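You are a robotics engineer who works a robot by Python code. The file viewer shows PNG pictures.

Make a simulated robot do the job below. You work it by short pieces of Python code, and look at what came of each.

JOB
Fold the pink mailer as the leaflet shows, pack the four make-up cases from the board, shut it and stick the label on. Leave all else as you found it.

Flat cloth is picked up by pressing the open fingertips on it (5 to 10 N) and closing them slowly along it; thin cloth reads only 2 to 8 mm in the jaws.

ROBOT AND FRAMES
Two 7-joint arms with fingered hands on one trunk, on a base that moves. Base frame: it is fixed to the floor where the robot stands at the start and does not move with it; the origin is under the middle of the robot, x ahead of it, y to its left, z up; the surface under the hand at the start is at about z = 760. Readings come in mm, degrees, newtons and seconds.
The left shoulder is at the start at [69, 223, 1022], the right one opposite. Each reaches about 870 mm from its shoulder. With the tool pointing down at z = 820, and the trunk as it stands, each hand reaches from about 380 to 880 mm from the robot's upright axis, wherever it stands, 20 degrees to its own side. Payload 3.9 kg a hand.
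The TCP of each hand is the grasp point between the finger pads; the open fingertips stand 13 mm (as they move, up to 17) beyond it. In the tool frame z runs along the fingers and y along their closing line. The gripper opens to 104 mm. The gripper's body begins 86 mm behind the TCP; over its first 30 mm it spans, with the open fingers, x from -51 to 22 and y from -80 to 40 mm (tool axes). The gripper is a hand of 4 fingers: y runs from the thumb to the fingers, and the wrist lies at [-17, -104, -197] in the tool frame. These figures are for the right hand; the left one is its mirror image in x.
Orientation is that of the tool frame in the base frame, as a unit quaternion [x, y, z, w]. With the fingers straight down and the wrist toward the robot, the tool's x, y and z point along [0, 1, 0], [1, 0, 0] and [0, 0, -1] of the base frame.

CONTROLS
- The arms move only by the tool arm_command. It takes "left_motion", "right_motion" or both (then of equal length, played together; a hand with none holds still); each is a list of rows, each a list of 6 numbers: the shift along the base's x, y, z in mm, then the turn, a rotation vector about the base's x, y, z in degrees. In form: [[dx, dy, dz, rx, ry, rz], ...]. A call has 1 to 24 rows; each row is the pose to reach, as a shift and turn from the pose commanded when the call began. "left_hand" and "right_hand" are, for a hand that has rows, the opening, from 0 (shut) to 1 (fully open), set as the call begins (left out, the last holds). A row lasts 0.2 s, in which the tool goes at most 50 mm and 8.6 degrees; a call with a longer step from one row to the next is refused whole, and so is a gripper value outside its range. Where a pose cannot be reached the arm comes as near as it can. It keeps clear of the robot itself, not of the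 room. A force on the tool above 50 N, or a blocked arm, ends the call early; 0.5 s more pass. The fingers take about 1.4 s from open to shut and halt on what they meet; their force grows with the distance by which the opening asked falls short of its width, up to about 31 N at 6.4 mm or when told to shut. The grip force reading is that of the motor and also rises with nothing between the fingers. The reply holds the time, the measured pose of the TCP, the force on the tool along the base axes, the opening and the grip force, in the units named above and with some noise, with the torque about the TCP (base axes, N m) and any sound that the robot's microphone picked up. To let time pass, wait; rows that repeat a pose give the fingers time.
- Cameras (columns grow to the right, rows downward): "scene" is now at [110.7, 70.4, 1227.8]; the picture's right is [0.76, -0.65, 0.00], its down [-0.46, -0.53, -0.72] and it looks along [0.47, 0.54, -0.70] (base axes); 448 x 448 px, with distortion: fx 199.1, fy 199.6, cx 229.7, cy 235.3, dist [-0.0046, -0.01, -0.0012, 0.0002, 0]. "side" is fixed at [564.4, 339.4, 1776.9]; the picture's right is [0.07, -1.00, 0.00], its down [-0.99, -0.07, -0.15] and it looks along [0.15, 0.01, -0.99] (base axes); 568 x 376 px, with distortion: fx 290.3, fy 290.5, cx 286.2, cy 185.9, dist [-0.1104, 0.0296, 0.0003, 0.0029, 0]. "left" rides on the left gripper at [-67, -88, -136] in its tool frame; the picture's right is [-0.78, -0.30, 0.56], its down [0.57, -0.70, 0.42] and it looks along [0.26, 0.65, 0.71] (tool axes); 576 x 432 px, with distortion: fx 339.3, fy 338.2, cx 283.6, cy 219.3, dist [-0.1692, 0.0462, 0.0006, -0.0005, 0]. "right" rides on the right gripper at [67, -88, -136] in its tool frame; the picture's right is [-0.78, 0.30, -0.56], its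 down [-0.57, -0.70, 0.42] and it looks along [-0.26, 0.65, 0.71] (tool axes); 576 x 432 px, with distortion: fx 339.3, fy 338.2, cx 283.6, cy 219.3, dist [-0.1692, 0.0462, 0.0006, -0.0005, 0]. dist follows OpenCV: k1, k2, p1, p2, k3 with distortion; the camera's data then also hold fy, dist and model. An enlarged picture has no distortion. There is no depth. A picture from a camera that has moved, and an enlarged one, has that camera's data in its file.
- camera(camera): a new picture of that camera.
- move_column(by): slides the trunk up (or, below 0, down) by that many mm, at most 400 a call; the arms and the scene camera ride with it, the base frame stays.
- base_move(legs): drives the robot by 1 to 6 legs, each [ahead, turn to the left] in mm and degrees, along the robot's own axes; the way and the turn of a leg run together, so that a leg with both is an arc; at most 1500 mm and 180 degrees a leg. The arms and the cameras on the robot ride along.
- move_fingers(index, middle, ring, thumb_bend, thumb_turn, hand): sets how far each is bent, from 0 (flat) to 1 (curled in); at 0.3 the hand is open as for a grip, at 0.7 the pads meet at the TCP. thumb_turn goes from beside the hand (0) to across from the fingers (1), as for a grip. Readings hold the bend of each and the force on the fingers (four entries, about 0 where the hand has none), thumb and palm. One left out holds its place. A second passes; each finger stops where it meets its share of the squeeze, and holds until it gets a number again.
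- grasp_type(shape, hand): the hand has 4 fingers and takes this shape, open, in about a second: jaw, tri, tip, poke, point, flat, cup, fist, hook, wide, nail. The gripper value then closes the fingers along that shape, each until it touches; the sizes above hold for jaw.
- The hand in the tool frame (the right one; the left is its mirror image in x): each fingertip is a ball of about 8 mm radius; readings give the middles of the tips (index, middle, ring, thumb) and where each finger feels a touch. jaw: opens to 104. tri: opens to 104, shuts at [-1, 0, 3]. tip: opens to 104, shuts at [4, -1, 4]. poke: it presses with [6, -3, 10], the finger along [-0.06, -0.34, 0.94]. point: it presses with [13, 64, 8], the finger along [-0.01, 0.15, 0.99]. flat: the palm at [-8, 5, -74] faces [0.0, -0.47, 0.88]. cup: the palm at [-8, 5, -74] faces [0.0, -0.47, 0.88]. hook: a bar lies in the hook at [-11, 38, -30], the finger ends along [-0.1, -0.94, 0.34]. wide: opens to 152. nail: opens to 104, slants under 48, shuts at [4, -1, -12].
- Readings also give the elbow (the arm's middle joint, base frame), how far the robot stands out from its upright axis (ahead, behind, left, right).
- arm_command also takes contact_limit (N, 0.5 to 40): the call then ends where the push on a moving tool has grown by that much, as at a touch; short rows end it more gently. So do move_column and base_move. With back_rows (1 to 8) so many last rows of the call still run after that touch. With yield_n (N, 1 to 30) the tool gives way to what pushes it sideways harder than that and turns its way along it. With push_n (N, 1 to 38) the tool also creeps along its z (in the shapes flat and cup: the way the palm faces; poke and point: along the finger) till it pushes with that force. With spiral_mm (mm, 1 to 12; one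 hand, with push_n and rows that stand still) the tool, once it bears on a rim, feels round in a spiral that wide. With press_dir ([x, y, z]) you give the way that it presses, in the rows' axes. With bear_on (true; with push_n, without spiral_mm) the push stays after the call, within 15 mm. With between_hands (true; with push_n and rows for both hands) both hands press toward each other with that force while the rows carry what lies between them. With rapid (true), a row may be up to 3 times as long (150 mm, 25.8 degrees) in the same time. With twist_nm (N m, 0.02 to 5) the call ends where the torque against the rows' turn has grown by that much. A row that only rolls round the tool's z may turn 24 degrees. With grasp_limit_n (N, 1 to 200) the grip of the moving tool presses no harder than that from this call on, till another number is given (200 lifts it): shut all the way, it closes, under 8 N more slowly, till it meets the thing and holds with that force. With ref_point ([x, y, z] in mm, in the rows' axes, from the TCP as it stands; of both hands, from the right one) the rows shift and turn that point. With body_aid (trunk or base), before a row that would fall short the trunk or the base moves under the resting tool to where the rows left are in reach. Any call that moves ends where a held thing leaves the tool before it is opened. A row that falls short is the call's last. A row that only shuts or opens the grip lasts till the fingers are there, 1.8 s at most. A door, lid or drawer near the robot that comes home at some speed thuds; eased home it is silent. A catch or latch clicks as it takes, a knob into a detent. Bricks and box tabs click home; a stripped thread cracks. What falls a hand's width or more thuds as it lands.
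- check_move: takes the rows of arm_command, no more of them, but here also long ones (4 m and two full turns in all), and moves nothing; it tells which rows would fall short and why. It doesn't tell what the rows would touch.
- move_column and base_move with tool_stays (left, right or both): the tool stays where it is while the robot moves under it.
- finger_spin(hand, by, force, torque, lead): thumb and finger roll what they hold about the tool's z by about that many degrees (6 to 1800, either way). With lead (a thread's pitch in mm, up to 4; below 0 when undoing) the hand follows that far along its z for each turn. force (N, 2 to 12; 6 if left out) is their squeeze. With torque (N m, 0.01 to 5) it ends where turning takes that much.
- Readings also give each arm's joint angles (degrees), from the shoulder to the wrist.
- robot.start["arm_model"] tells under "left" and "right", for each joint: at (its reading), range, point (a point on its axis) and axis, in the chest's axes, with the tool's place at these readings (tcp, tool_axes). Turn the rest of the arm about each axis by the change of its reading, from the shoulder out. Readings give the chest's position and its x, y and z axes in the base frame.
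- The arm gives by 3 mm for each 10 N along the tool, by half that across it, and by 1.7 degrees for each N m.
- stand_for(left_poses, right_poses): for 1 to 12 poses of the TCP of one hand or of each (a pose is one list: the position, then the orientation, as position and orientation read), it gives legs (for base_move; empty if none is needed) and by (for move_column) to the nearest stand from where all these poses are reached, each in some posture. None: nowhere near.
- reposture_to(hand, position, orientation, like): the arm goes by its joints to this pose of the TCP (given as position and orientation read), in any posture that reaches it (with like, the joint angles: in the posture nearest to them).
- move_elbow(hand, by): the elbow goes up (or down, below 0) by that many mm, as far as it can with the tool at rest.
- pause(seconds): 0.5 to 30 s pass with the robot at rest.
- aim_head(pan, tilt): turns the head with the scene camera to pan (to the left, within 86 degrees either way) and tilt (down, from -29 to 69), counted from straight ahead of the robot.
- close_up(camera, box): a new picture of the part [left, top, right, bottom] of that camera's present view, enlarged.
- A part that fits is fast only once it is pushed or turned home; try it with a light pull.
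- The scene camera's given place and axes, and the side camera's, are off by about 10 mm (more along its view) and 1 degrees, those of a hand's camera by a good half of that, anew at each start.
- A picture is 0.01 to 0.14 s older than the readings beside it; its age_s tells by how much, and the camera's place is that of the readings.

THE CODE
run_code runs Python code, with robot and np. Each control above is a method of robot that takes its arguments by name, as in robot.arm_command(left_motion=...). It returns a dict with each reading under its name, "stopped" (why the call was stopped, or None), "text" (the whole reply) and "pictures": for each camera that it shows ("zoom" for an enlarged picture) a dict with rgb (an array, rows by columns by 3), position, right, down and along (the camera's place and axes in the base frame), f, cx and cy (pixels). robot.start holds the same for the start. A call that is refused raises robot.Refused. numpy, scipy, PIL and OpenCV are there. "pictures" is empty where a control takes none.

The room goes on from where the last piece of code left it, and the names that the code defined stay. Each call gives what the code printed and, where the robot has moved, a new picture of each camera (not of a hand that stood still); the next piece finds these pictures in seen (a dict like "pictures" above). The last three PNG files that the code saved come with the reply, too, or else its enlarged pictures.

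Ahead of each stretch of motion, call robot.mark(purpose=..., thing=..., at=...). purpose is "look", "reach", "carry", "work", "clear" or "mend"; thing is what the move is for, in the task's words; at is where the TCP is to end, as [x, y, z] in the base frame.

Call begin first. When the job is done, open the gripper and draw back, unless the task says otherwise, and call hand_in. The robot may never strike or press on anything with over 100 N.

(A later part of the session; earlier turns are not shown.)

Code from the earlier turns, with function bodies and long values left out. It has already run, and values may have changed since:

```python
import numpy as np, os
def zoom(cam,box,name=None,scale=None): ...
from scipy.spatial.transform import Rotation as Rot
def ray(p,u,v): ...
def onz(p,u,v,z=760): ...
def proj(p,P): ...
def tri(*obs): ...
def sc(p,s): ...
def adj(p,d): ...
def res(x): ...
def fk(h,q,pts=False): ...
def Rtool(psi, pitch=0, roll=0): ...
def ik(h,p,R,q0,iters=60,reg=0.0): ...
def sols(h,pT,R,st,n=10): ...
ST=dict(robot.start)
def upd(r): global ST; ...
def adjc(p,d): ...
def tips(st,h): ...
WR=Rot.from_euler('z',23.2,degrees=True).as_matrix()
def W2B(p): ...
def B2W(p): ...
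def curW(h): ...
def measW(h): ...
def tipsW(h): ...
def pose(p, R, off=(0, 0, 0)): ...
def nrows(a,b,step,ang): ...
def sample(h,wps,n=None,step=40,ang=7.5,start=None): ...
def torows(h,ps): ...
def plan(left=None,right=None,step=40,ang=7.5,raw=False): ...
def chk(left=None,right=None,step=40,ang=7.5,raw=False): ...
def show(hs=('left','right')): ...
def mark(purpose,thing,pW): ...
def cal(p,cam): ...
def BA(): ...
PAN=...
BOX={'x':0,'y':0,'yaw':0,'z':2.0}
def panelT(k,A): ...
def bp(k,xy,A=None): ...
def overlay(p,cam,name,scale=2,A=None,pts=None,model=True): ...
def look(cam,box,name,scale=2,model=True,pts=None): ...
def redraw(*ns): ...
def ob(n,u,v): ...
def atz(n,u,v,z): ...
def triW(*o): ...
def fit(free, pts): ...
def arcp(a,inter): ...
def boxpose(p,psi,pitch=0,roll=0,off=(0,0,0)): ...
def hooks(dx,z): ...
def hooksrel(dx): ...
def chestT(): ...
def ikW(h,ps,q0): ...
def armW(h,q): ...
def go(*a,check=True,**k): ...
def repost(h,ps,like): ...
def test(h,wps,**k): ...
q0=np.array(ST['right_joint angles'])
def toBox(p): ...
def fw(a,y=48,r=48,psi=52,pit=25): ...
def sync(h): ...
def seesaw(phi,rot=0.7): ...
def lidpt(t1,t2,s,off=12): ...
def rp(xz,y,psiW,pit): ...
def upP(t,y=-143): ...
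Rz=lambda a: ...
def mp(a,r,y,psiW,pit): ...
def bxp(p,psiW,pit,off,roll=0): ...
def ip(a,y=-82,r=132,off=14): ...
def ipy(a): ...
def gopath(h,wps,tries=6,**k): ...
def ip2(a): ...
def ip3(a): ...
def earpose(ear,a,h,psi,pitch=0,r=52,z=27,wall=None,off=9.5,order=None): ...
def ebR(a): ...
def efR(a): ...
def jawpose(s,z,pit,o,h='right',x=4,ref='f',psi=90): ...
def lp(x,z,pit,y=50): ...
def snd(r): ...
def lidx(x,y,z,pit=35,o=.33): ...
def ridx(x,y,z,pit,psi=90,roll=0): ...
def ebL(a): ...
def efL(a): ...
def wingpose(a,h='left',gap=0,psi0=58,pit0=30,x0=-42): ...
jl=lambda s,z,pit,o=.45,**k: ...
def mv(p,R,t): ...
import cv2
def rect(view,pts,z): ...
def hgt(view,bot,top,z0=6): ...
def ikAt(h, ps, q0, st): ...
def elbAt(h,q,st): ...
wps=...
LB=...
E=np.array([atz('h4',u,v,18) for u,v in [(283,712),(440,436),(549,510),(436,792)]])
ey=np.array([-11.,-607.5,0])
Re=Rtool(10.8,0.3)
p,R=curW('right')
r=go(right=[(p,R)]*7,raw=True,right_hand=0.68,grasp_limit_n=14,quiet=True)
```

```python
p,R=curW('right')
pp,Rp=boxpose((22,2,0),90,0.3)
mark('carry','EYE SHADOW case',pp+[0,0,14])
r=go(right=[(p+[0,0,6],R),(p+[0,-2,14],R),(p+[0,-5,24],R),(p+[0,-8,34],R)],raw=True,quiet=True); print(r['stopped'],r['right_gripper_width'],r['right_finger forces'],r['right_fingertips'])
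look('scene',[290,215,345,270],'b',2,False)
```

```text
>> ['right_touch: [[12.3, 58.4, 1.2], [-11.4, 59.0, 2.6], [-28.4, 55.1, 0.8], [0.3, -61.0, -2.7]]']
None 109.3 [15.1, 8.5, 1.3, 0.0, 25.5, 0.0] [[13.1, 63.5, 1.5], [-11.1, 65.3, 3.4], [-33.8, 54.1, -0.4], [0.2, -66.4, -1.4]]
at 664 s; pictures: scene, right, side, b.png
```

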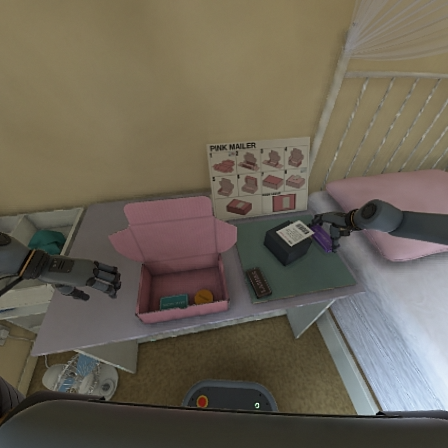

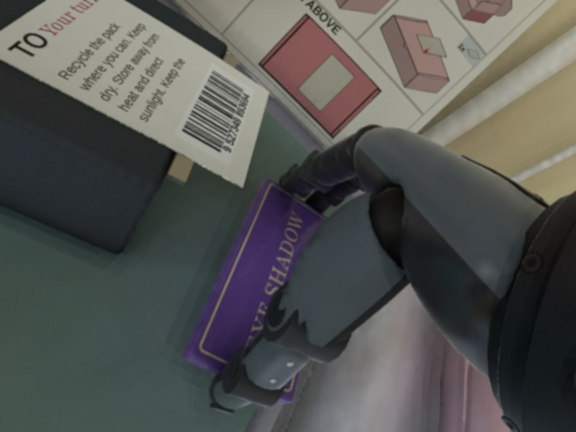

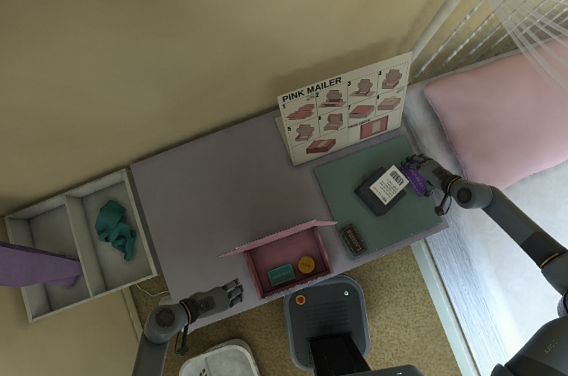

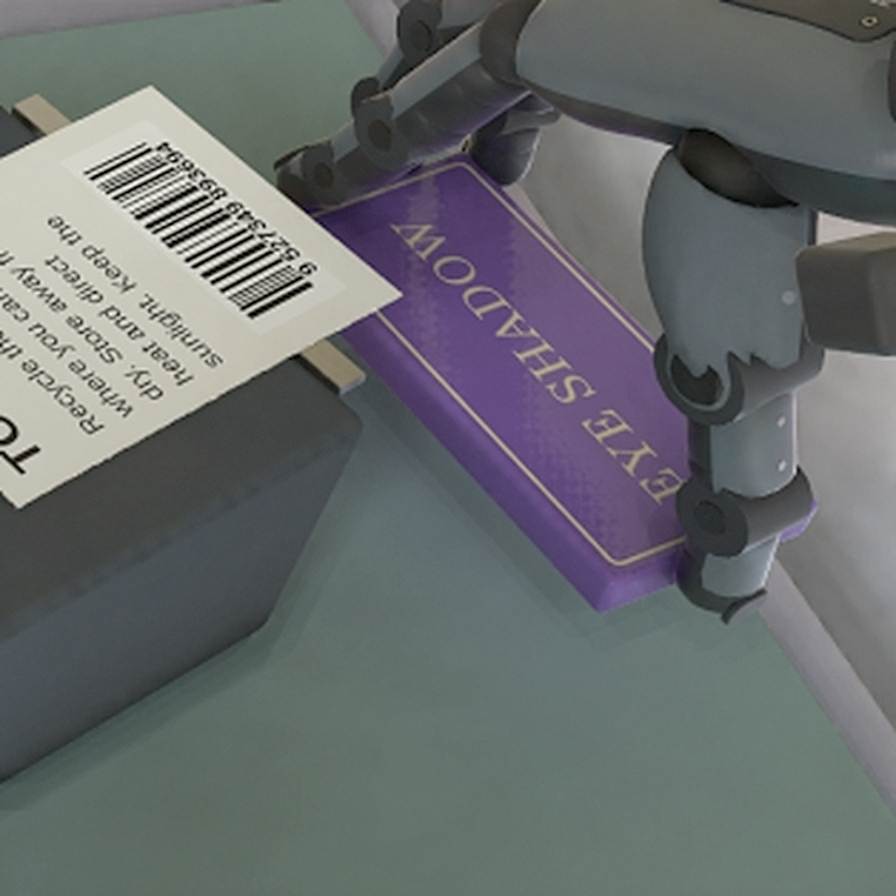

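```python
look('side',[245,225,335,305],'c',2,False)
p,R=curW('right')
pp,Rp=boxpose((12,8,0),90,0.3,-3)
wps=[(p+[-4,-4,45],R),(p+[-18,0,70],Rtool(14,.3)),(np.array([-120,-420,130.]),Rtool(58,.3)),(np.array([-150,-190,122.]),Rtool(86,.3)),(pp+[-8,-12,110],Rp),(pp+[0,0,92],Rp)]
print(test('right',wps+[(pp+[10,0,14],Rp)]))
r=gopath('right',wps,step=36); print(r['stopped'])
look('scene',[120,185,270,335],'b',2,True)
look('side',[245,195,385,305],'a',2,True)
```

```text
every row is in reach
>> ['right_touch: [[12.2, 59.1, 1.7], [-11.1, 59.2, 1.4], [-29.2, 53.7, 1.4], [0.1, -60.9, -2.2]]']
right W [-111.5  -97.4   92. ] cmd [-112.1  -99.4   92. ] F [ 0.2  0.  -0.4] w 109.4 ff [13.3, 7.2, 1.7, 0.1, 22.1, 0.0] q [  91.   28. -102.   86.  -52.   30.  127.] elb [-233.8 -487.9  419. ]
   tipsW [[-125.0, -34.0, 90.4], [-101.2, -32.7, 91.4], [-78.3, -42.8, 94.8], [-111.0, -162.5, 93.6]] bend [0.26, 0.27, 0.34, 0.2, 0.97]
None
at 668 s; pictures: scene, right, side, c.png, b.png, a.png
```

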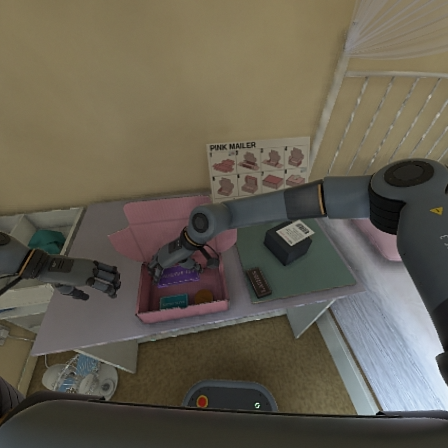

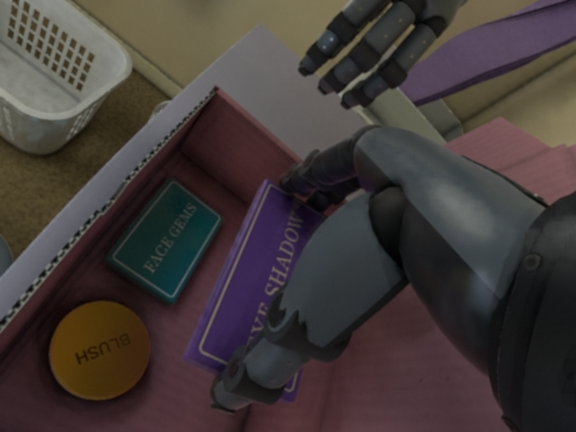

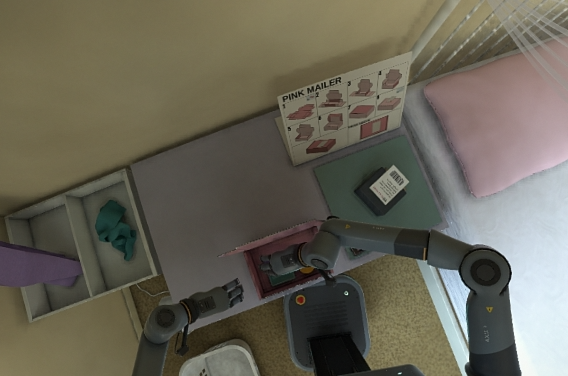

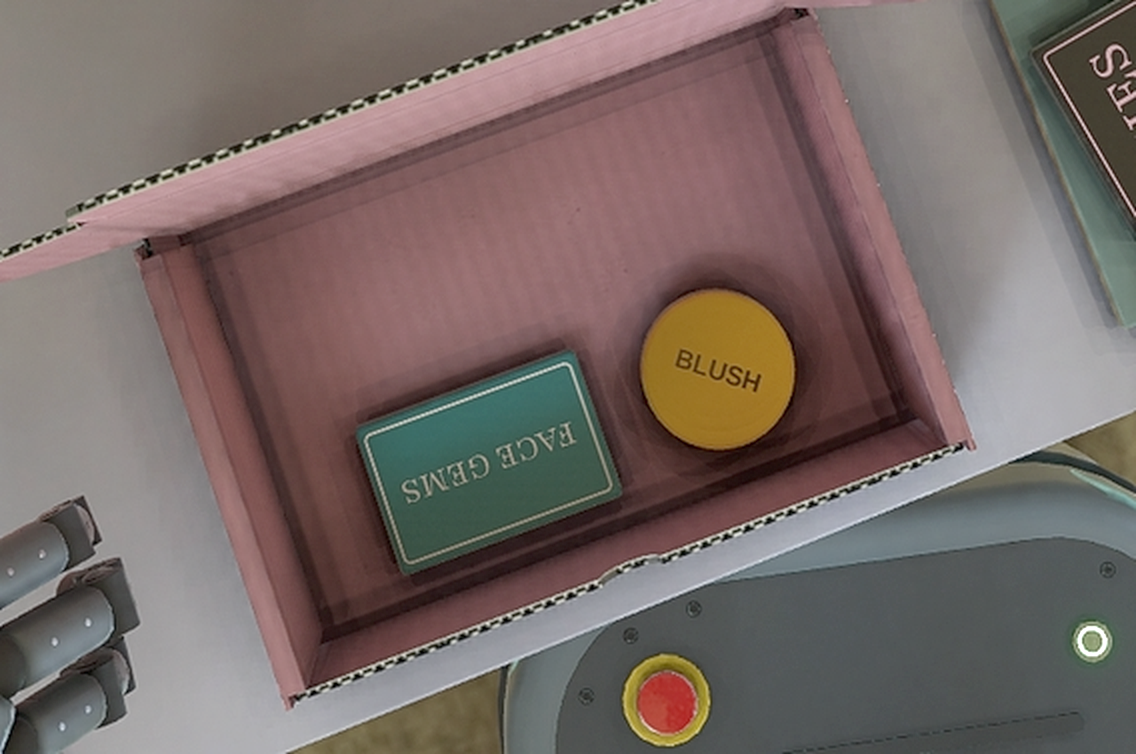

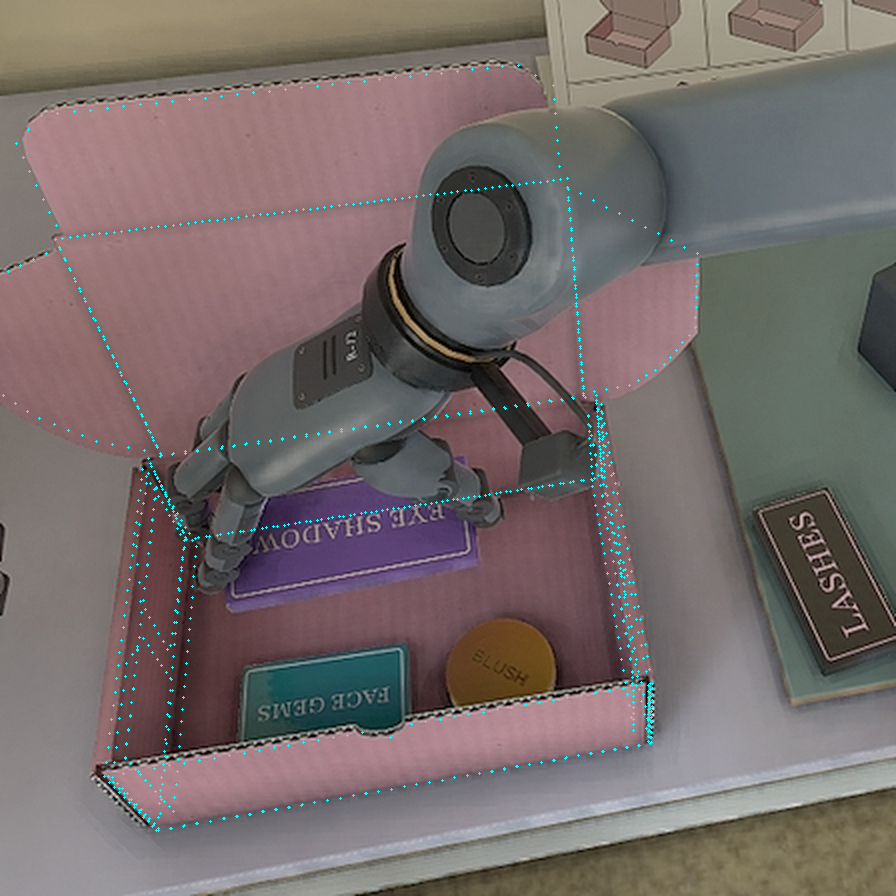

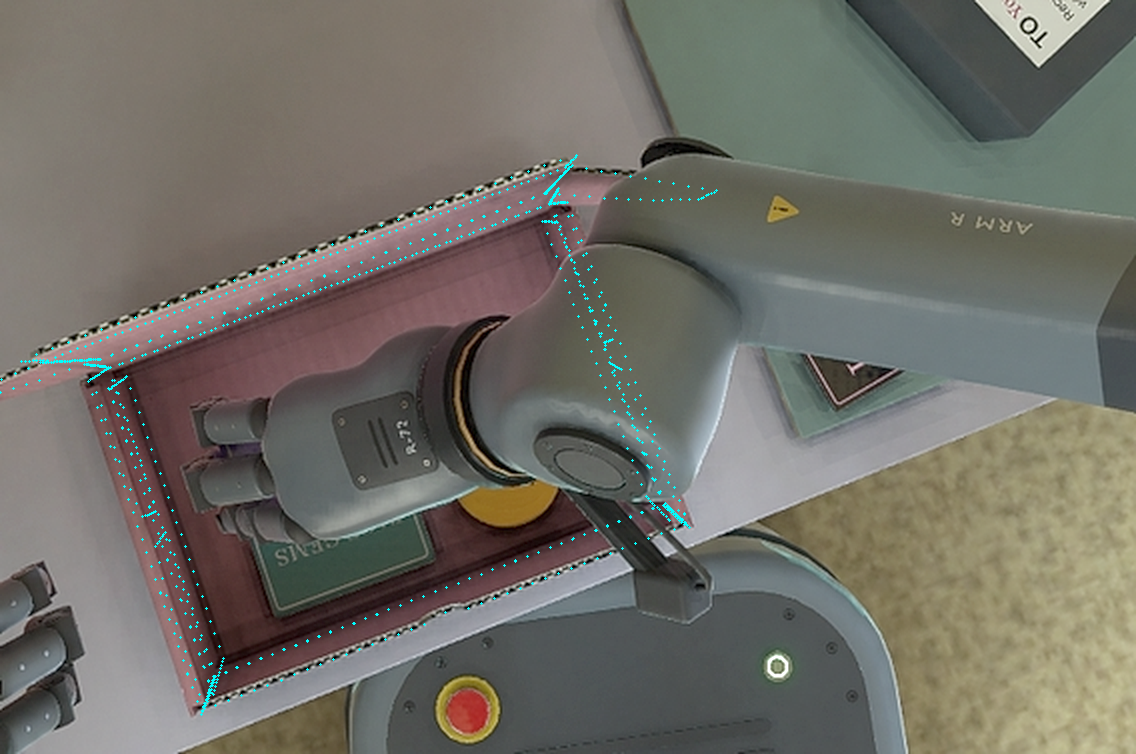

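```python
t,Rt,P,Ax=fk('right',np.array(ST['right_joint angles']),True); c,Rc=chestT()
PW=np.array([B2W(c+Rc@p) for p in P]); print(toBox(PW).round(), (Ax@Rc.T@WR).round(2))
for uv in [(690,139),(642,160),(603,205),(735,157),(850,178),(590,245),(520,315)]:
    print(uv,[toBox(atz('a',*uv,z)).round().tolist() for z in (260,300)])
print('gems',[toBox(atz('c',u,v,12)).round(1).tolist() for u,v in [(357,427),(571,350),(623,495),(403,577)]],'blush',toBox(atz('c',718,370,18)).round(1))
print('flap',toBox(bp('lfR',[(303,-113),(278,-176),(228,-176)])).round(),toBox(bp('tuck',[(360,-110)])).round())
```

```text
[[-399. -227.  392.]
 [-393. -293.  412.]
 [-314. -327.  419.]
 [-117. -382.  420.]
 [ -43. -312.  372.]
 [  19.  -95.  289.]
 [  21.  -62.  246.]] [[-0.2 -0.9  0.3]
 [-0.  -0.3 -1. ]
 [ 0.9 -0.4  0.1]
 [ 0.1  0.5  0.9]
 [ 0.4  0.8 -0.5]
 [-0.6  0.6  0.5]
 [ 0.   0.6 -0.8]]
(690, 139) [[93.0, -156.0, 260.0], [94.0, -149.0, 300.0]]
(642, 160) [[92.0, -136.0, 260.0], [93.0, -130.0, 300.0]]
(603, 205) [[81.0, -115.0, 260.0], [82.0, -110.0, 300.0]]
(735, 157) [[80.0, -170.0, 260.0], [82.0, -162.0, 300.0]]
(850, 178) [[57.0, -209.0, 260.0], [60.0, -199.0, 300.0]]
(590, 245) [[68.0, -105.0, 260.0], [71.0, -101.0, 300.0]]
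(520, 315) [[53.0, -70.0, 260.0], [56.0, -68.0, 300.0]]
gems [[-8.6, 79.5, 12.0], [-9.9, -3.3, 12.0], [-64.6, -3.2, 12.0], [-64.0, 81.6, 12.0]] blush [-34.3 -51.2  18. ]
flap [[  99. -113.  224.]
 [  68. -169.  201.]
 [  64. -169.  151.]] [ 103. -110.  281.]
at 668 s; pictures: none, as the robot has not moved
```

```python
def armpts(h,q):
    t,Rt,P,Ax=fk(h,np.array(q,float),True); c,Rc=chestT()
    PW=np.array([B2W(c+Rc@p) for p in P]); A=Ax@Rc.T@WR
    return PW,A
def cappts(h,q,sg=-1):
    PW,A=armpts(h,q); a=A[5]*sg; u=np.cross(a,[0,0,1.]);u/=np.linalg.norm(u);v=np.cross(a,u)
    th=np.linspace(0,2*np.pi,16,endpoint=False)
    pts=[PW[5]+a*d+r_*(np.cos(x)*u+np.sin(x)*v) for d,r_ in((80,32),(60,42),(30,45),(0,48),(-40,45)) for x in th]
    f=(PW[4]-PW[5]);f/=np.linalg.norm(f);w=np.cross(a,f)
    pts+=[PW[5]+f*s+a*(d)+w*e for s in (30,60,100,140) for d in (72-s*0.12,20) for e in (-35,0,35)]
    return np.array(pts)
from matplotlib.path import Path
def paneldist(k,pts,A=None):
    R,t=panelT(k,BOX if A is None else A); L=(pts-t)@R; poly=np.array(PAN[k][2],float)
    ins=Path(poly).contains_points(L[:,:2]); d=np.full(len(L),1e9)
    for i in range(len(poly)):
        a,b=poly[i],poly[(i+1)%len(poly)];e=b-a;s=np.clip((L[:,:2]-a)@e/(e@e),0,1);d=np.minimum(d,np.linalg.norm(L[:,:2]-a-s[:,None]*e,axis=1))
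    d[ins]=0
    return np.hypot(d,L[:,2]),L[:,2],ins
def clear(h,q,ks=('lfR','lid','tuck')):
    pts=cappts(h,q);o={}
    for k in ks:
        d,z,ins=paneldist(k,pts); o[k]=round(float(min(d.min(),z[ins].min() if ins.any() else 1e9)))
    return o
q0=np.array(ST['right_joint angles']);print(clear('right',q0),toBox(cappts('right',q0))[:,0].max())
for psi,roll,x,y in[(90,-3,22,8),(90,-10,23,14),(89,-14,23,14),(87,-14,24,14),(88,-18,23,14)]:
    q=q0;o=[]
    for z in(70,45,16):
        q,e=ikW('right',boxpose((x,y,z),psi,.3,roll),q);o.append(clear('right',q))
    print(psi,roll,q.round(),o)
```

```text
Traceback (most recent call last):
  File "code194", line 12, in <module>
    from matplotlib.path import Path
ModuleNotFoundError: No module named 'matplotlib'
at 668 s; pictures: none, as the robot has not moved
```

```python
def paneldist(k,pts,A=None):
    R,t=panelT(k,BOX if A is None else A); L=(pts-t)@R; poly=np.array(PAN[k][2],np.float32)
    s=np.array([cv2.pointPolygonTest(poly,(float(a),float(b)),True) for a,b in L[:,:2]]); ins=s>=0; d=np.maximum(-s,0)
    return np.hypot(d,L[:,2]),L[:,2],ins
def clear(h,q,ks=('lfR','lid','tuck')):
    pts=cappts(h,q);o={}
    for k in ks:
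        d,z,ins=paneldist(k,pts); o[k]=round(float(min(d.min(),z[ins].min() if ins.any() else 1e9)))
    return o
q0=np.array(ST['right_joint angles']);print(clear('right',q0),toBox(cappts('right',q0))[:,0].max())
for psi,roll,x,y in[(90,-3,22,8),(90,-10,23,14),(89,-14,23,14),(87,-14,24,14),(88,-18,23,14)]:
    q=q0;o=[]
    for z in(70,45,16):
        q,e=ikW('right',boxpose((x,y,z),psi,.3,roll),q);o.append(clear('right',q))
    print(psi,roll,q.round(),o)
```

```text
{'lfR': 20, 'lid': 20, 'tuck': 13} 93.7243634337792
90 -3 [  82.   23. -104.   77.  -52.   28.  119.] [{'lfR': -2, 'lid': 10, 'tuck': 5}, {'lfR': -13, 'lid': 4, 'tuck': 10}, {'lfR': -15, 'lid': 3, 'tuck': 20}]
90 -10 [  86.   23. -107.   81.  -58.   20.  125.] [{'lfR': 18, 'lid': 19, 'tuck': 19}, {'lfR': 9, 'lid': 17, 'tuck': 22}, {'lfR': 6, 'lid': 18, 'tuck': 30}]
89 -14 [  90.   22. -111.   84.  -63.   14.  131.] [{'lfR': 31, 'lid': 32, 'tuck': 29}, {'lfR': 24, 'lid': 27, 'tuck': 28}, {'lfR': 19, 'lid': 26, 'tuck': 39}]
87 -14 [  92.   21. -113.   84.  -63.   12.  136.] [{'lfR': 34, 'lid': 33, 'tuck': 30}, {'lfR': 27, 'lid': 29, 'tuck': 30}, {'lfR': 23, 'lid': 28, 'tuck': 38}]
88 -18 [  97.   19. -118.   86.  -67.    5.  142.] [{'lfR': 44, 'lid': 43, 'tuck': 41}, {'lfR': 40, 'lid': 39, 'tuck': 39}, {'lfR': 37, 'lid': 38, 'tuck': 43}]
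at 668 s; pictures: none, as the robot has not moved
```

```python
P_=lambda z,x=23,roll=-11: boxpose((x,13,z),89.5,.3,roll)
r=go(right=[P_(80,16,-8),P_(60,21),P_(40),P_(26)],raw=True,quiet=True); print(r['stopped'])
r=go(right=[P_(z) for z in (22,19,16,13)],raw=True,contact_limit=3,quiet=True); print(r['stopped']); show(['right'])
look('right',None,'a',1.6,False)
p,R=curW('right')
mark('clear','EYE SHADOW case',p+[-10,0,90])
r=go(right=[(p,R),(p,R),(p,R),(p+[-1,0,6],R),(p+[-6,-1,28],R),(p+[-14,-3,55],R)],raw=True,right_hand=0.87,quiet=True); print(r['stopped'],snd(r)); show(['right'])
look('scene',[120,185,270,335],'b',2,True)
```

```text
>> ['right_touch: [[11.7, 58.5, 2.4], [-11.6, 58.4, 1.8], [-28.1, 54.2, 0.5], [-0.2, -61.4, -2.6]]']
None
>> ['right_touch: [[12.3, 57.8, 3.3], [-10.9, 58.7, 1.7], [-28.6, 53.9, 0.9], [-0.1, -60.4, -1.6]]']
STOPPED stopped in row 3 (right hand): the force on the tool changed by as much as was asked; the commanded pose now lies on the row's line, as far along as the tool got
stopped in row 3 (right hand): the force on the tool changed by as much as was asked; the commanded pose now lies on the row's line, as far along as the tool got
right W [-100.6  -92.6   23. ] cmd [-100.6  -92.6   23. ] F [-0.2  0.1  1.1] w 108.2 ff [14.9, 7.4, 2.2, 0.0, 22.3, 0.0] q [  88.   23. -108.   83.  -58.   18.  126.] elb [-236.8 -472.3  391.7]
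   tipsW [[-112.8, -29.3, 20.6], [-89.1, -28.1, 24.0], [-66.9, -38.3, 29.2], [-100.6, -159.3, 24.4]] bend [0.26, 0.27, 0.34, 0.23, 0.97]
None []
right W [-115.2  -95.7   78.1] cmd [-114.6  -95.6   78. ] F [-0.2 -0.  -0.6] w 133.7 ff [0.1, 0.0, 0.0, 0.1, 0.0, 0.0] q [  96.   28. -109.   92.  -58.   19.  133.] elb [-237.2 -482.5  443.6]
   tipsW [[-130.0, -22.1, 82.1], [-105.3, -21.9, 85.3], [-80.7, -22.7, 92.8], [-116.3, -170.3, 83.8]] bend [0.22, 0.22, 0.21, 0.0, 0.97]
at 673 s; pictures: scene, right, side, a.png, b.png
```

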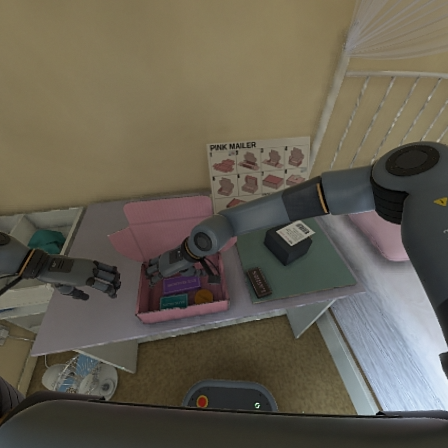

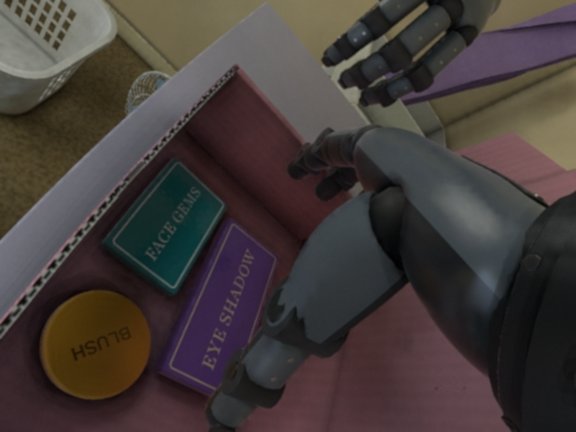

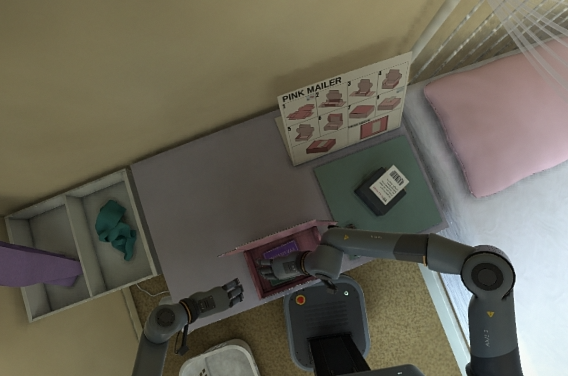

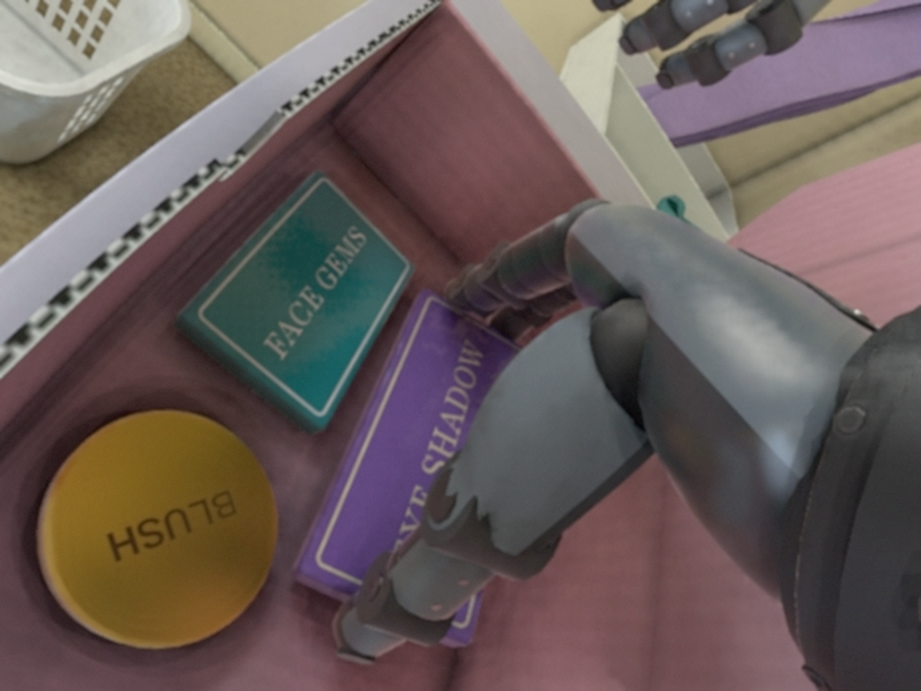

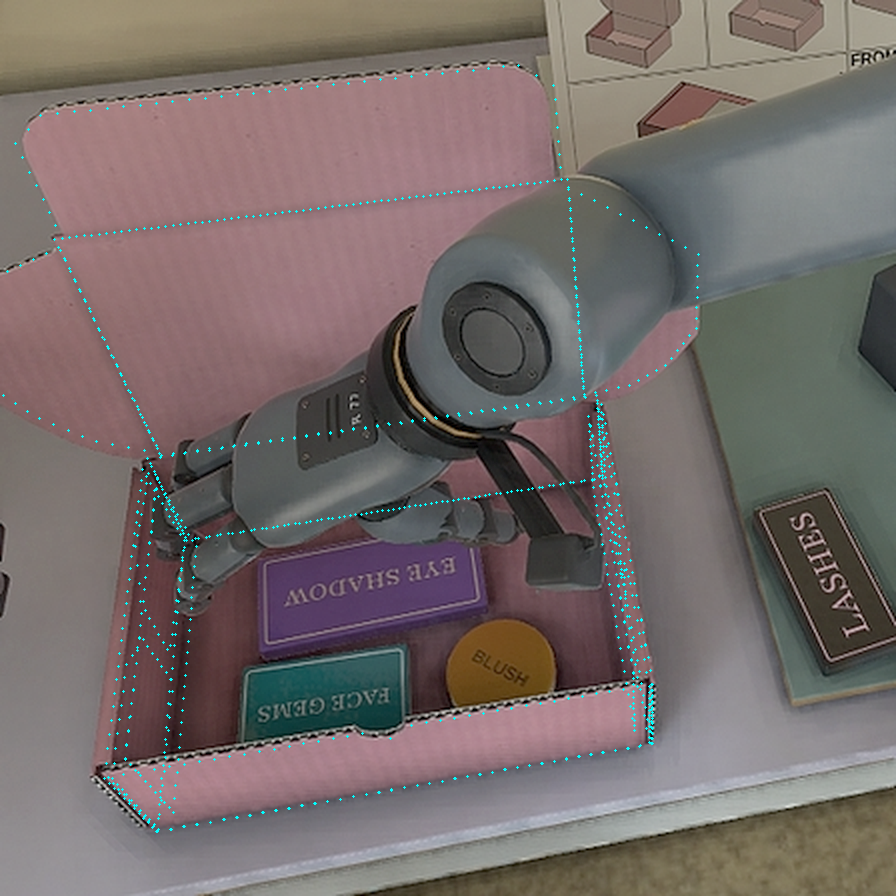

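```python
la=np.array([-134.,-339.5,0]); Rl_=Rtool(100,0.5)
gp=la+Rl_@np.array([10.,0,0]); gp[2]=0
mark('reach','LASHES case',gp+[0,0,21])
wps=[(np.array([-140,-115,112.]),Rtool(91,.3,-8)),(np.array([-152,-270,118.]),Rtool(97,.5,-2)),(gp+[0,0,95],Rl_),(gp+[0,0,55],Rl_),(gp+[0,0,28],Rl_)]
r=go(right=wps,step=36,right_hand=0.45,quiet=True); print(r['stopped'])
r=go(right=[(gp+[0,0,z],Rl_) for z in (25,22.5)],raw=True,contact_limit=2.5,quiet=True); print(r['stopped']); show(['right']); print(r['right_fingertips'])
look('right',[130,110,400,432],'a',1.6,False)
```

```text
None
None
right W [-142.9 -341.    24. ] cmd [-142.9 -341.    24. ] F [-0.2  0.6  0.4] w 68.2 ff [0.0, 0.0, 0.0, 0.0, 0.1, 0.0] q [  72.   60. -102.   94.  -46.   45.   86.] elb [-341.9 -636.   387.4]
   tipsW [[-160.7, -300.7, 20.1], [-138.8, -297.7, 20.7], [-117.9, -293.7, 24.2], [-135.3, -383.7, 21.2]] bend [0.44, 0.43, 0.43, 0.44, 0.99]
[[10.8, 42.7, 3.7], [-11.3, 42.0, 3.3], [-32.6, 42.4, 0.0], [-0.3, -43.4, 2.9]]
at 677 s; pictures: scene, right, side, a.png
```

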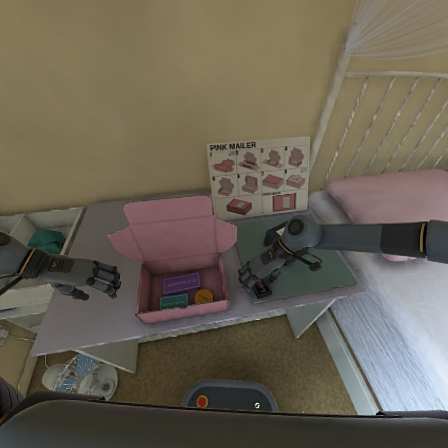

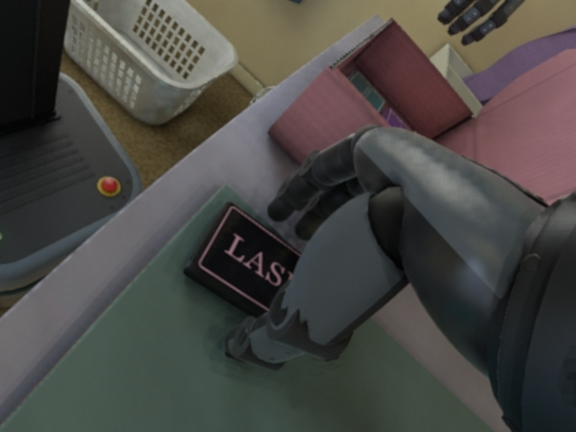

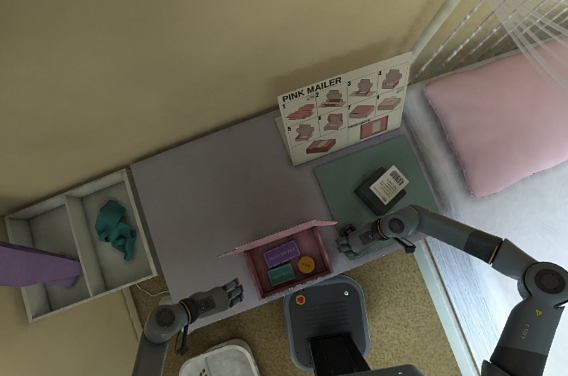

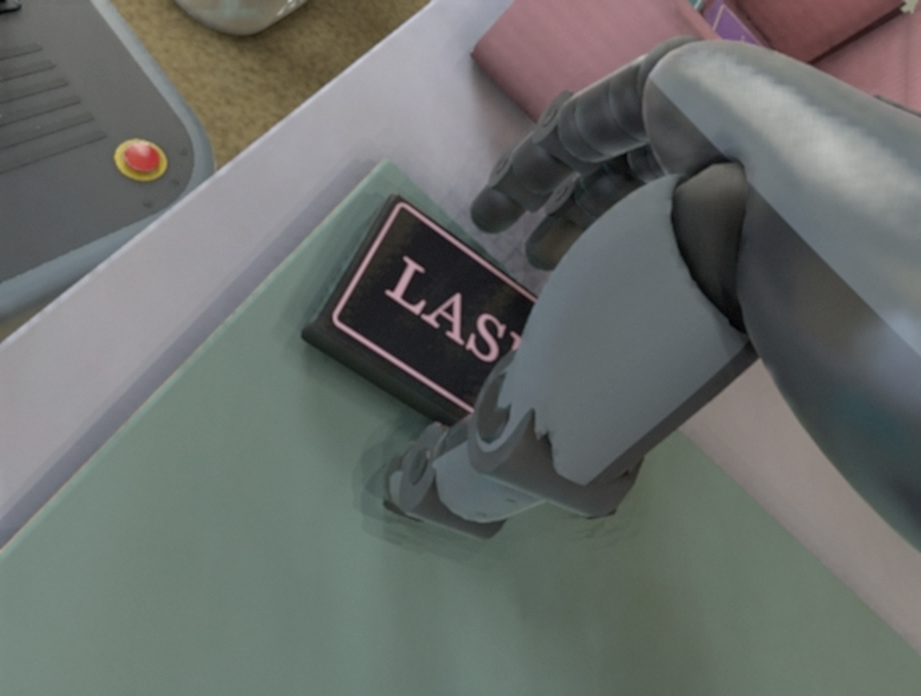

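```python
p,R=curW('right'); p=p+[0,0,-2.7]
r=go(right=[(p,R)]*7,raw=True,right_hand=0.2,grasp_limit_n=12,quiet=True); print(r['stopped']); show(['right']); print(r['right_fingertips'],r['right_finger_force'])
pp,Rp=boxpose((-7,32,0),90,0.5)
mark('carry','LASHES case',pp+[0,0,30])
p,R=curW('right')
if r['right_gripper_width']>38:
    r=go(right=[(p+[0,0,8],R),(p+[0,0,20],R),(p+[-2,0,40],R)],raw=True,quiet=True); print(r['stopped'],r['right_gripper_width'],r['right_finger forces'])
look('right',[130,110,400,432],'a',1.6,False)
```

```text
>> ['left_mean force: [0.07, -0.03, -0.13]', 'right_mean force: [-1.16, 2.4, 3.15]', 'right_touch: [[10.4, 25.7, 3.9], [-6.5, 33.2, 12.7], [-31.2, 22.9, -0.4], [0.0, -23.5, 4.0]]']
None
right W [-144.2 -338.3   22.2] cmd [-142.9 -341.    21.3] F [1.1 4.6 4.1] w 45.5 ff [6.3, 5.8, 1.7, 0.0, 9.1, 0.0] q [  72.   60. -101.   94.  -46.   45.   86.] elb [-341.6 -637.6  385.8]
   tipsW [[-159.8, -309.9, 17.5], [-139.0, -302.6, 17.0], [-117.3, -305.1, 23.0], [-140.1, -366.8, 19.8]] bend [0.52, 0.5, 0.54, 0.54, 1.0]
[[10.6, 30.6, 4.6], [-11.1, 34.3, 5.4], [-32.2, 28.2, -0.4], [0.7, -28.8, 2.4]] 12.0
>> ['right_touch: [[10.5, 26.0, 4.3], [-11.0, 23.2, 3.9], [-31.0, 21.8, -0.3], [-0.9, -24.1, 3.6]]']
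None 42.6 [5.8, 3.1, 1.3, 0.0, 10.0, 0.1]
at 679 s; pictures: scene, right, side, a.png
```

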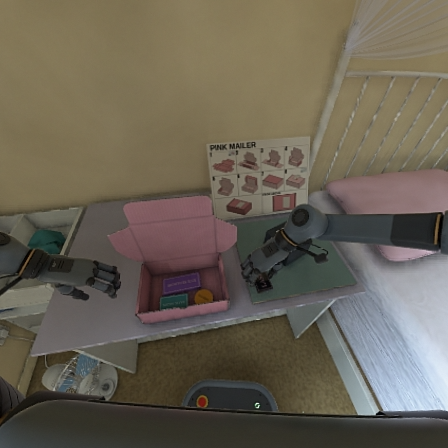

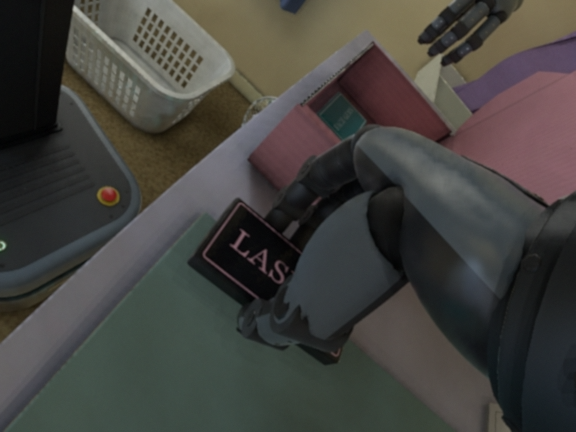

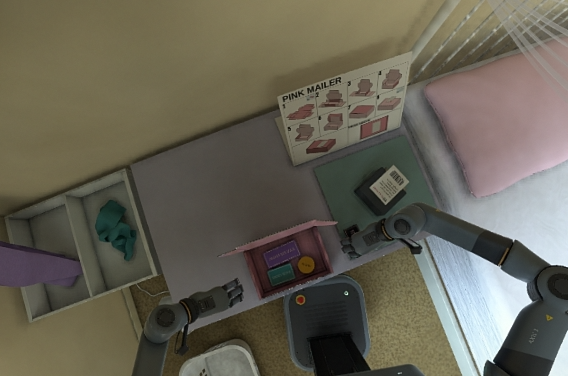

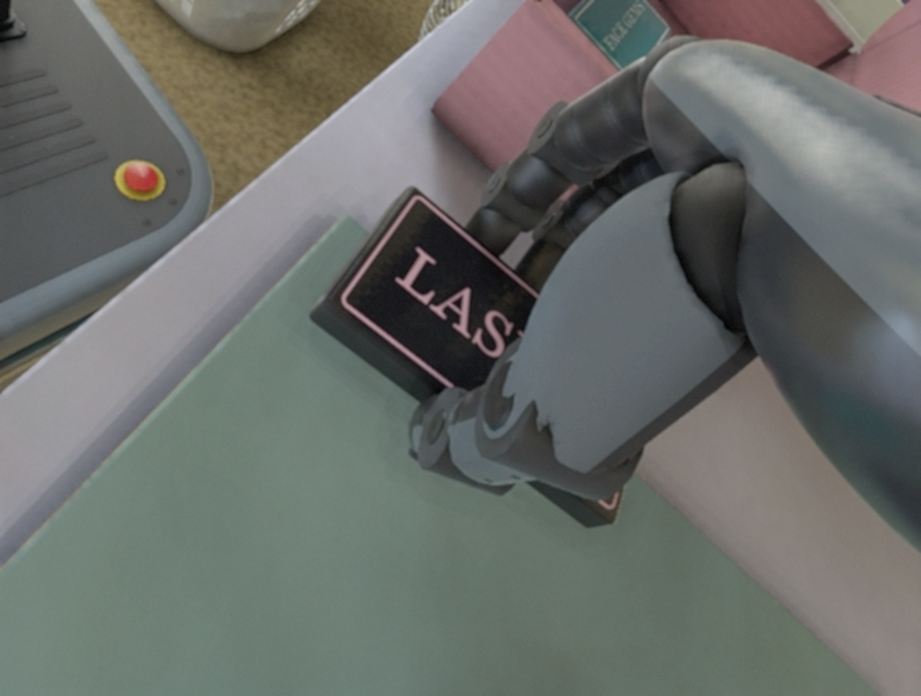

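```python
p,R=curW('right')
pp,Rp=boxpose((-9,32,0),89,0.5,-1)
q,e=ikW('right',(pp+[0,0,30],Rp),ST['right_joint angles']);print(q.round(),clear('right',q))
wps=[(p+[-8,5,45],R),(np.array([-160,-250,120.]),Rtool(94,.5)),(pp+[-15,-40,115],Rp),(pp+[0,0,95],Rp),(pp+[0,0,60],Rp),(pp+[0,0,38],Rp)]
r=gopath('right',wps,step=32); print(r['stopped'])
r=go(right=[(pp+[0,0,z],Rp) for z in (34,31,28,25)],raw=True,contact_limit=2.5,quiet=True); print(r['stopped']); show(['right'])
p,R=curW('right')
mark('clear','LASHES case',p+[-10,0,80])
r=go(right=[(p,R),(p,R),(p,R),(p+[0,0,6],R),(p+[-3,-1,25],R),(p+[-10,-6,48],R)],raw=True,right_hand=0.4,quiet=True); print(r['stopped'],snd(r)); show(['right'])
look('scene',[120,185,270,335],'b',2,True)
```

```text
[  87.   21. -107.   83.  -52.   25.  127.] {'lfR': 18, 'lid': 21, 'tuck': 29}
>> ['right_touch: [[10.6, 25.8, 3.8], [-10.5, 23.6, 4.0], [-31.0, 22.5, 0.9], [0.6, -22.7, 2.6]]']
right W [-134.   -75.7   35.7] cmd [-133.3  -75.6   38. ] F [ 0.2 -0.1 -0.5] w 43.6 ff [6.2, 2.2, 1.7, 0.0, 10.1, 0.0] q [  87.   22. -106.   83.  -52.   26.  127.] elb [-230.5 -465.9  384.9]
   tipsW [[-144.5, -45.1, 31.2], [-122.7, -45.5, 31.8], [-102.8, -48.6, 36.0], [-134.0, -104.5, 33.3]] bend [0.52, 0.53, 0.55, 0.53, 1.0]
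None
>> ['right_touch: [[9.7, 25.9, 4.0], [-9.5, 25.0, 6.5], [-31.3, 22.0, 0.1], [0.2, -23.0, 2.6]]']
STOPPED stopped in row 4 (right hand): the force on the tool changed by as much as was asked; the commanded pose now lies on the row's line, as far along as the tool got
stopped in row 4 (right hand): the force on the tool changed by as much as was asked; the commanded pose now lies on the row's line, as far along as the tool got
right W [-134.7  -75.9   26.5] cmd [-134.7  -75.9   26.5] F [-0.7 -0.3  1.1] w 43.6 ff [6.1, 3.2, 1.9, 0.0, 10.1, 0.0] q [  86.   21. -106.   82.  -52.   26.  126.] elb [-231.5 -465.8  378.8]
   tipsW [[-145.2, -45.2, 22.0], [-123.4, -45.6, 22.6], [-103.5, -48.8, 26.9], [-134.7, -104.7, 24.0]] bend [0.52, 0.53, 0.55, 0.53, 1.0]
None []
right W [-144.6  -82.5   75.3] cmd [-144.7  -81.9   74.5] F [-0.3  0.8  0.9] w 60.4 ff [0.0, 0.1, 0.0, 0.0, 0.1, 0.0] q [  92.   26. -106.   90.  -52.   26.  131.] elb [-234.1 -479.5  421.1]
   tipsW [[-154.5, -44.3, 71.0], [-133.2, -44.5, 72.1], [-111.6, -44.7, 74.9], [-144.7, -122.3, 71.9]] bend [0.47, 0.47, 0.47, 0.47, 0.99]
at 686 s; pictures: scene, right, side, b.png
```

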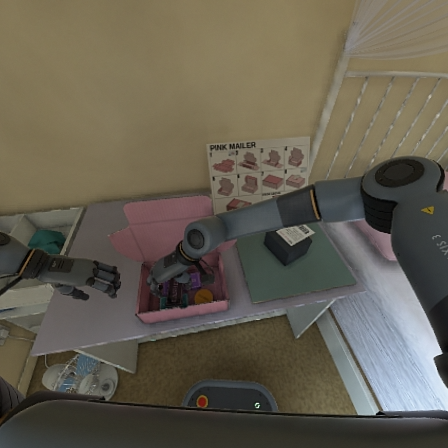

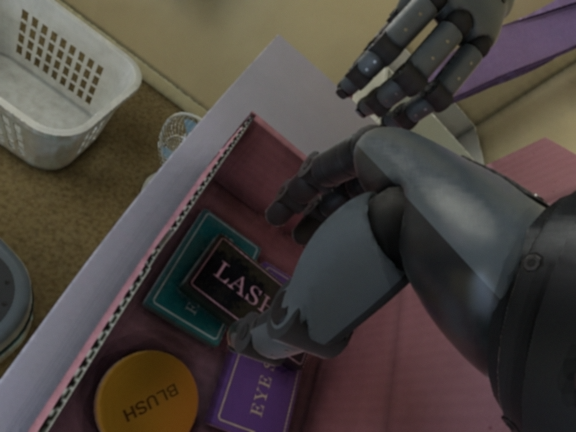

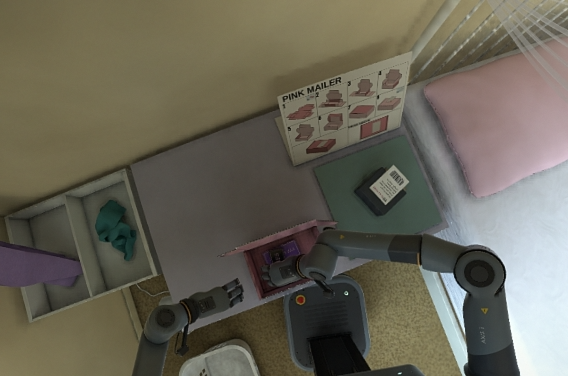

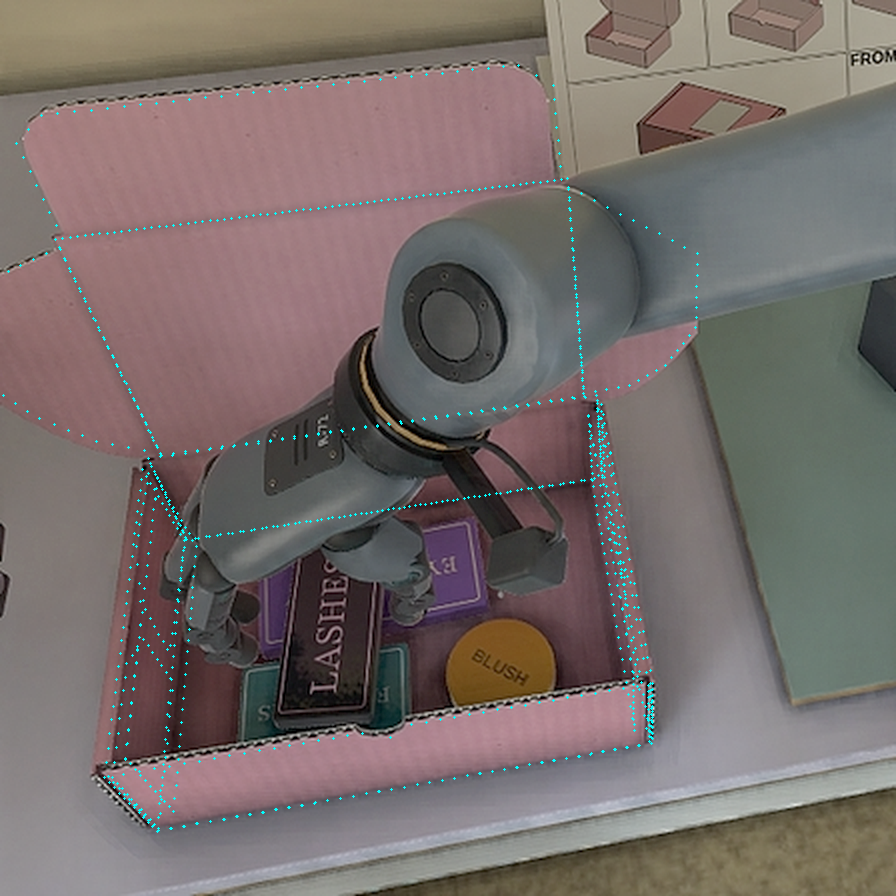

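```python
def flappose(s,dx,dy,o,tilt=15,u=105,yaw=0,A=None):
    # s=+1 left hand/flap, -1 right. thumb tip centre at dx in front of the lid plane, dy outside of the crease
    R,t=panelT('lid',BOX if A is None else A); f=R[:,2]; up=R[:,0]; out=R[:,1]*s
    C=R@np.array([154+u,113*s,0])+t
    z=-out*np.cos(np.radians(tilt))-up*np.sin(np.radians(tilt)); y=-f
    Q=Rot.from_rotvec(up*np.radians(yaw*s)).as_matrix(); z=Q@z;y=Q@y
    Rt=np.c_[np.cross(y,z),y,z]
    return pose(C+f*dx+out*dy,Rt,(0,-9-51*o,3))
def arc(a,r,b=10): a=np.radians(a); return r*np.sin(a)-b*np.cos(a), r*np.cos(a)+b*np.sin(a)
qL=np.array(ST['left_joint angles'])
for tilt,yaw in [(15,0),(20,0),(20,15),(20,-15),(35,0)]:
    q=qL;print(tilt,yaw)
    for dx,dy,o in [(40,120,.45),(-24,90,.45),(-22,53,.45),(*arc(50,51),.45),(*arc(95,46),.45),(32,-37,.25)]:
        ps=flappose(1,dx,dy,o,tilt,yaw=yaw); q,e=ikW('left',ps,q); PW,A=armpts('left',q); print('  ',ps[0].round(),round(e,1),q.round(),PW[3].round(),PW[5].round())
print(robot.start['arm_model']['left']['range'])
```

```text
15 0
   [-39. 129. 181.] 0.2 [  77.  115. -134.  109.   41.   53.  112.] [-384.  301.  477.] [-142.  323.  223.]
   [ 26. 100. 177.] 0.1 [  80.  104. -133.  103.   50.   50.  111.] [-327.  290.  467.] [-78. 293. 219.]
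   [ 24.  63. 177.] 0.0 [  81.  103. -131.  109.   54.   44.  106.] [-325.  289.  469.] [-80. 256. 219.]
   [-30.  50. 181.] 0.1 [  81.  113. -133.  121.   51.   41.  102.] [-371.  299.  476.] [-134.  243.  223.]
   [-44.  15. 182.] 0.1 [  82.  114. -133.  128.   57.   36.   95.] [-375.  300.  477.] [-148.  208.  224.]
   [-39. -28. 181.] 0.1 [  85.  109. -132.  132.   71.   31.   83.] [-352.  295.  476.] [-143.  166.  223.]
20 0
   [-39. 129. 181.] 0.1 [  78.  118. -133.  110.   36.   47.  114.] [-396.  302.  480.] [-141.  319.  240.]
   [ 26. 100. 177.] 0.1 [  82.  106. -132.  104.   45.   44.  112.] [-338.  292.  471.] [-77. 289. 236.]
   [ 24.  63. 177.] 0.0 [  83.  106. -131.  110.   50.   38.  108.] [-336.  291.  472.] [-78. 252. 236.]
   [-30.  50. 181.] 0.1 [  82.  115. -132.  122.   46.   35.  104.] [-384.  301.  478.] [-133.  239.  240.]
   [-44.  15. 182.] 0.1 [  84.  116. -133.  129.   53.   29.   96.] [-387.  301.  478.] [-147.  205.  241.]
   [-39. -28. 182.] 0.3 [  89.  112. -133.  134.   71.   24.   81.] [-365.  298.  477.] [-142.  162.  241.]
20 15
   [-40. 137. 182.] 0.0 [  83.  128. -136.  124.   51.   32.  101.] [-448.  302.  480.] [-188.  293.  244.]
   [ 24. 108. 177.] 0.0 [  93.  115. -140.  119.   67.   28.   93.] [-383.  301.  475.] [-124.  263.  239.]
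   [ 22.  71. 177.] 0.2 [  96.  115. -140.  124.   80.   24.   80.] [-377.  300.  476.] [-126.  227.  239.]
   [-32.  58. 181.] 0.2 [  95.  126. -140.  135.   77.   19.   74.] [-436.  305.  468.] [-180.  213.  243.]
   [-46.  23. 182.] 0.1 [ 102.  129. -143.  141.   97.   14.   54.] [-444.  306.  458.] [-194.  179.  244.]
   [-41. -22. 182.] 0.0 [ 103.  119. -139.  142.  127.   19.   32.] [-396.  303.  471.] [-189.  133.  244.]
20 -15
   [-39. 121. 181.] 0.0 [  77.  108. -131.   97.   28.   62.  119.] [-347.  295.  470.] [-89. 331. 236.]
   [ 25.  91. 177.] 0.1 [  77.   96. -129.   89.   35.   60.  121.] [-293.  278.  456.] [-25. 302. 232.]
   [ 24.  54. 177.] 0.0 [  79.   97. -128.   96.   36.   54.  119.] [-293.  277.  459.] [-26. 265. 232.]
   [-31.  41. 181.] 0.1 [  80.  106. -130.  109.   31.   49.  116.] [-338.  292.  471.] [-81. 252. 236.]
   [-44.   7. 182.] 0.0 [  80.  107. -129.  116.   33.   43.  113.] [-343.  294.  472.] [-94. 217. 237.]
   [-39. -34. 182.] 0.0 [  81.  104. -128.  120.   40.   37.  108.] [-326.  289.  470.] [-89. 177. 237.]
35 0
   [-38. 129. 182.] 0.0 [  79.  124. -126.  114.   17.   34.  123.] [-425.  301.  486.] [-137.  298.  288.]
   [ 26.  99. 178.] 0.1 [  83.  112. -127.  108.   25.   30.  122.] [-363.  297.  478.] [-73. 269. 284.]
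   [ 24.  62. 178.] 0.1 [  84.  111. -126.  113.   29.   24.  119.] [-359.  296.  478.] [-75. 232. 284.]
   [-30.  49. 182.] 0.1 [  83.  121. -127.  125.   26.   20.  117.] [-408.  302.  482.] [-129.  219.  288.]
   [-44.  15. 183.] 0.0 [  88.  122. -131.  132.   32.   13.  109.] [-413.  303.  478.] [-143.  184.  289.]
   [-39. -28. 182.] 1.7 [ 112.  120. -146.  138.   77.   -1.   69.] [-397.  304.  465.] [-137.  143.  289.]
[[-66.0, 170.0], [-23.0, 147.0], [-147.0, 147.0], [2.0, 144.0], [-164.0, 164.0], [-115.0, 115.0], [-172.0, 172.0]]
at 686 s; pictures: none, as the robot has not moved
```

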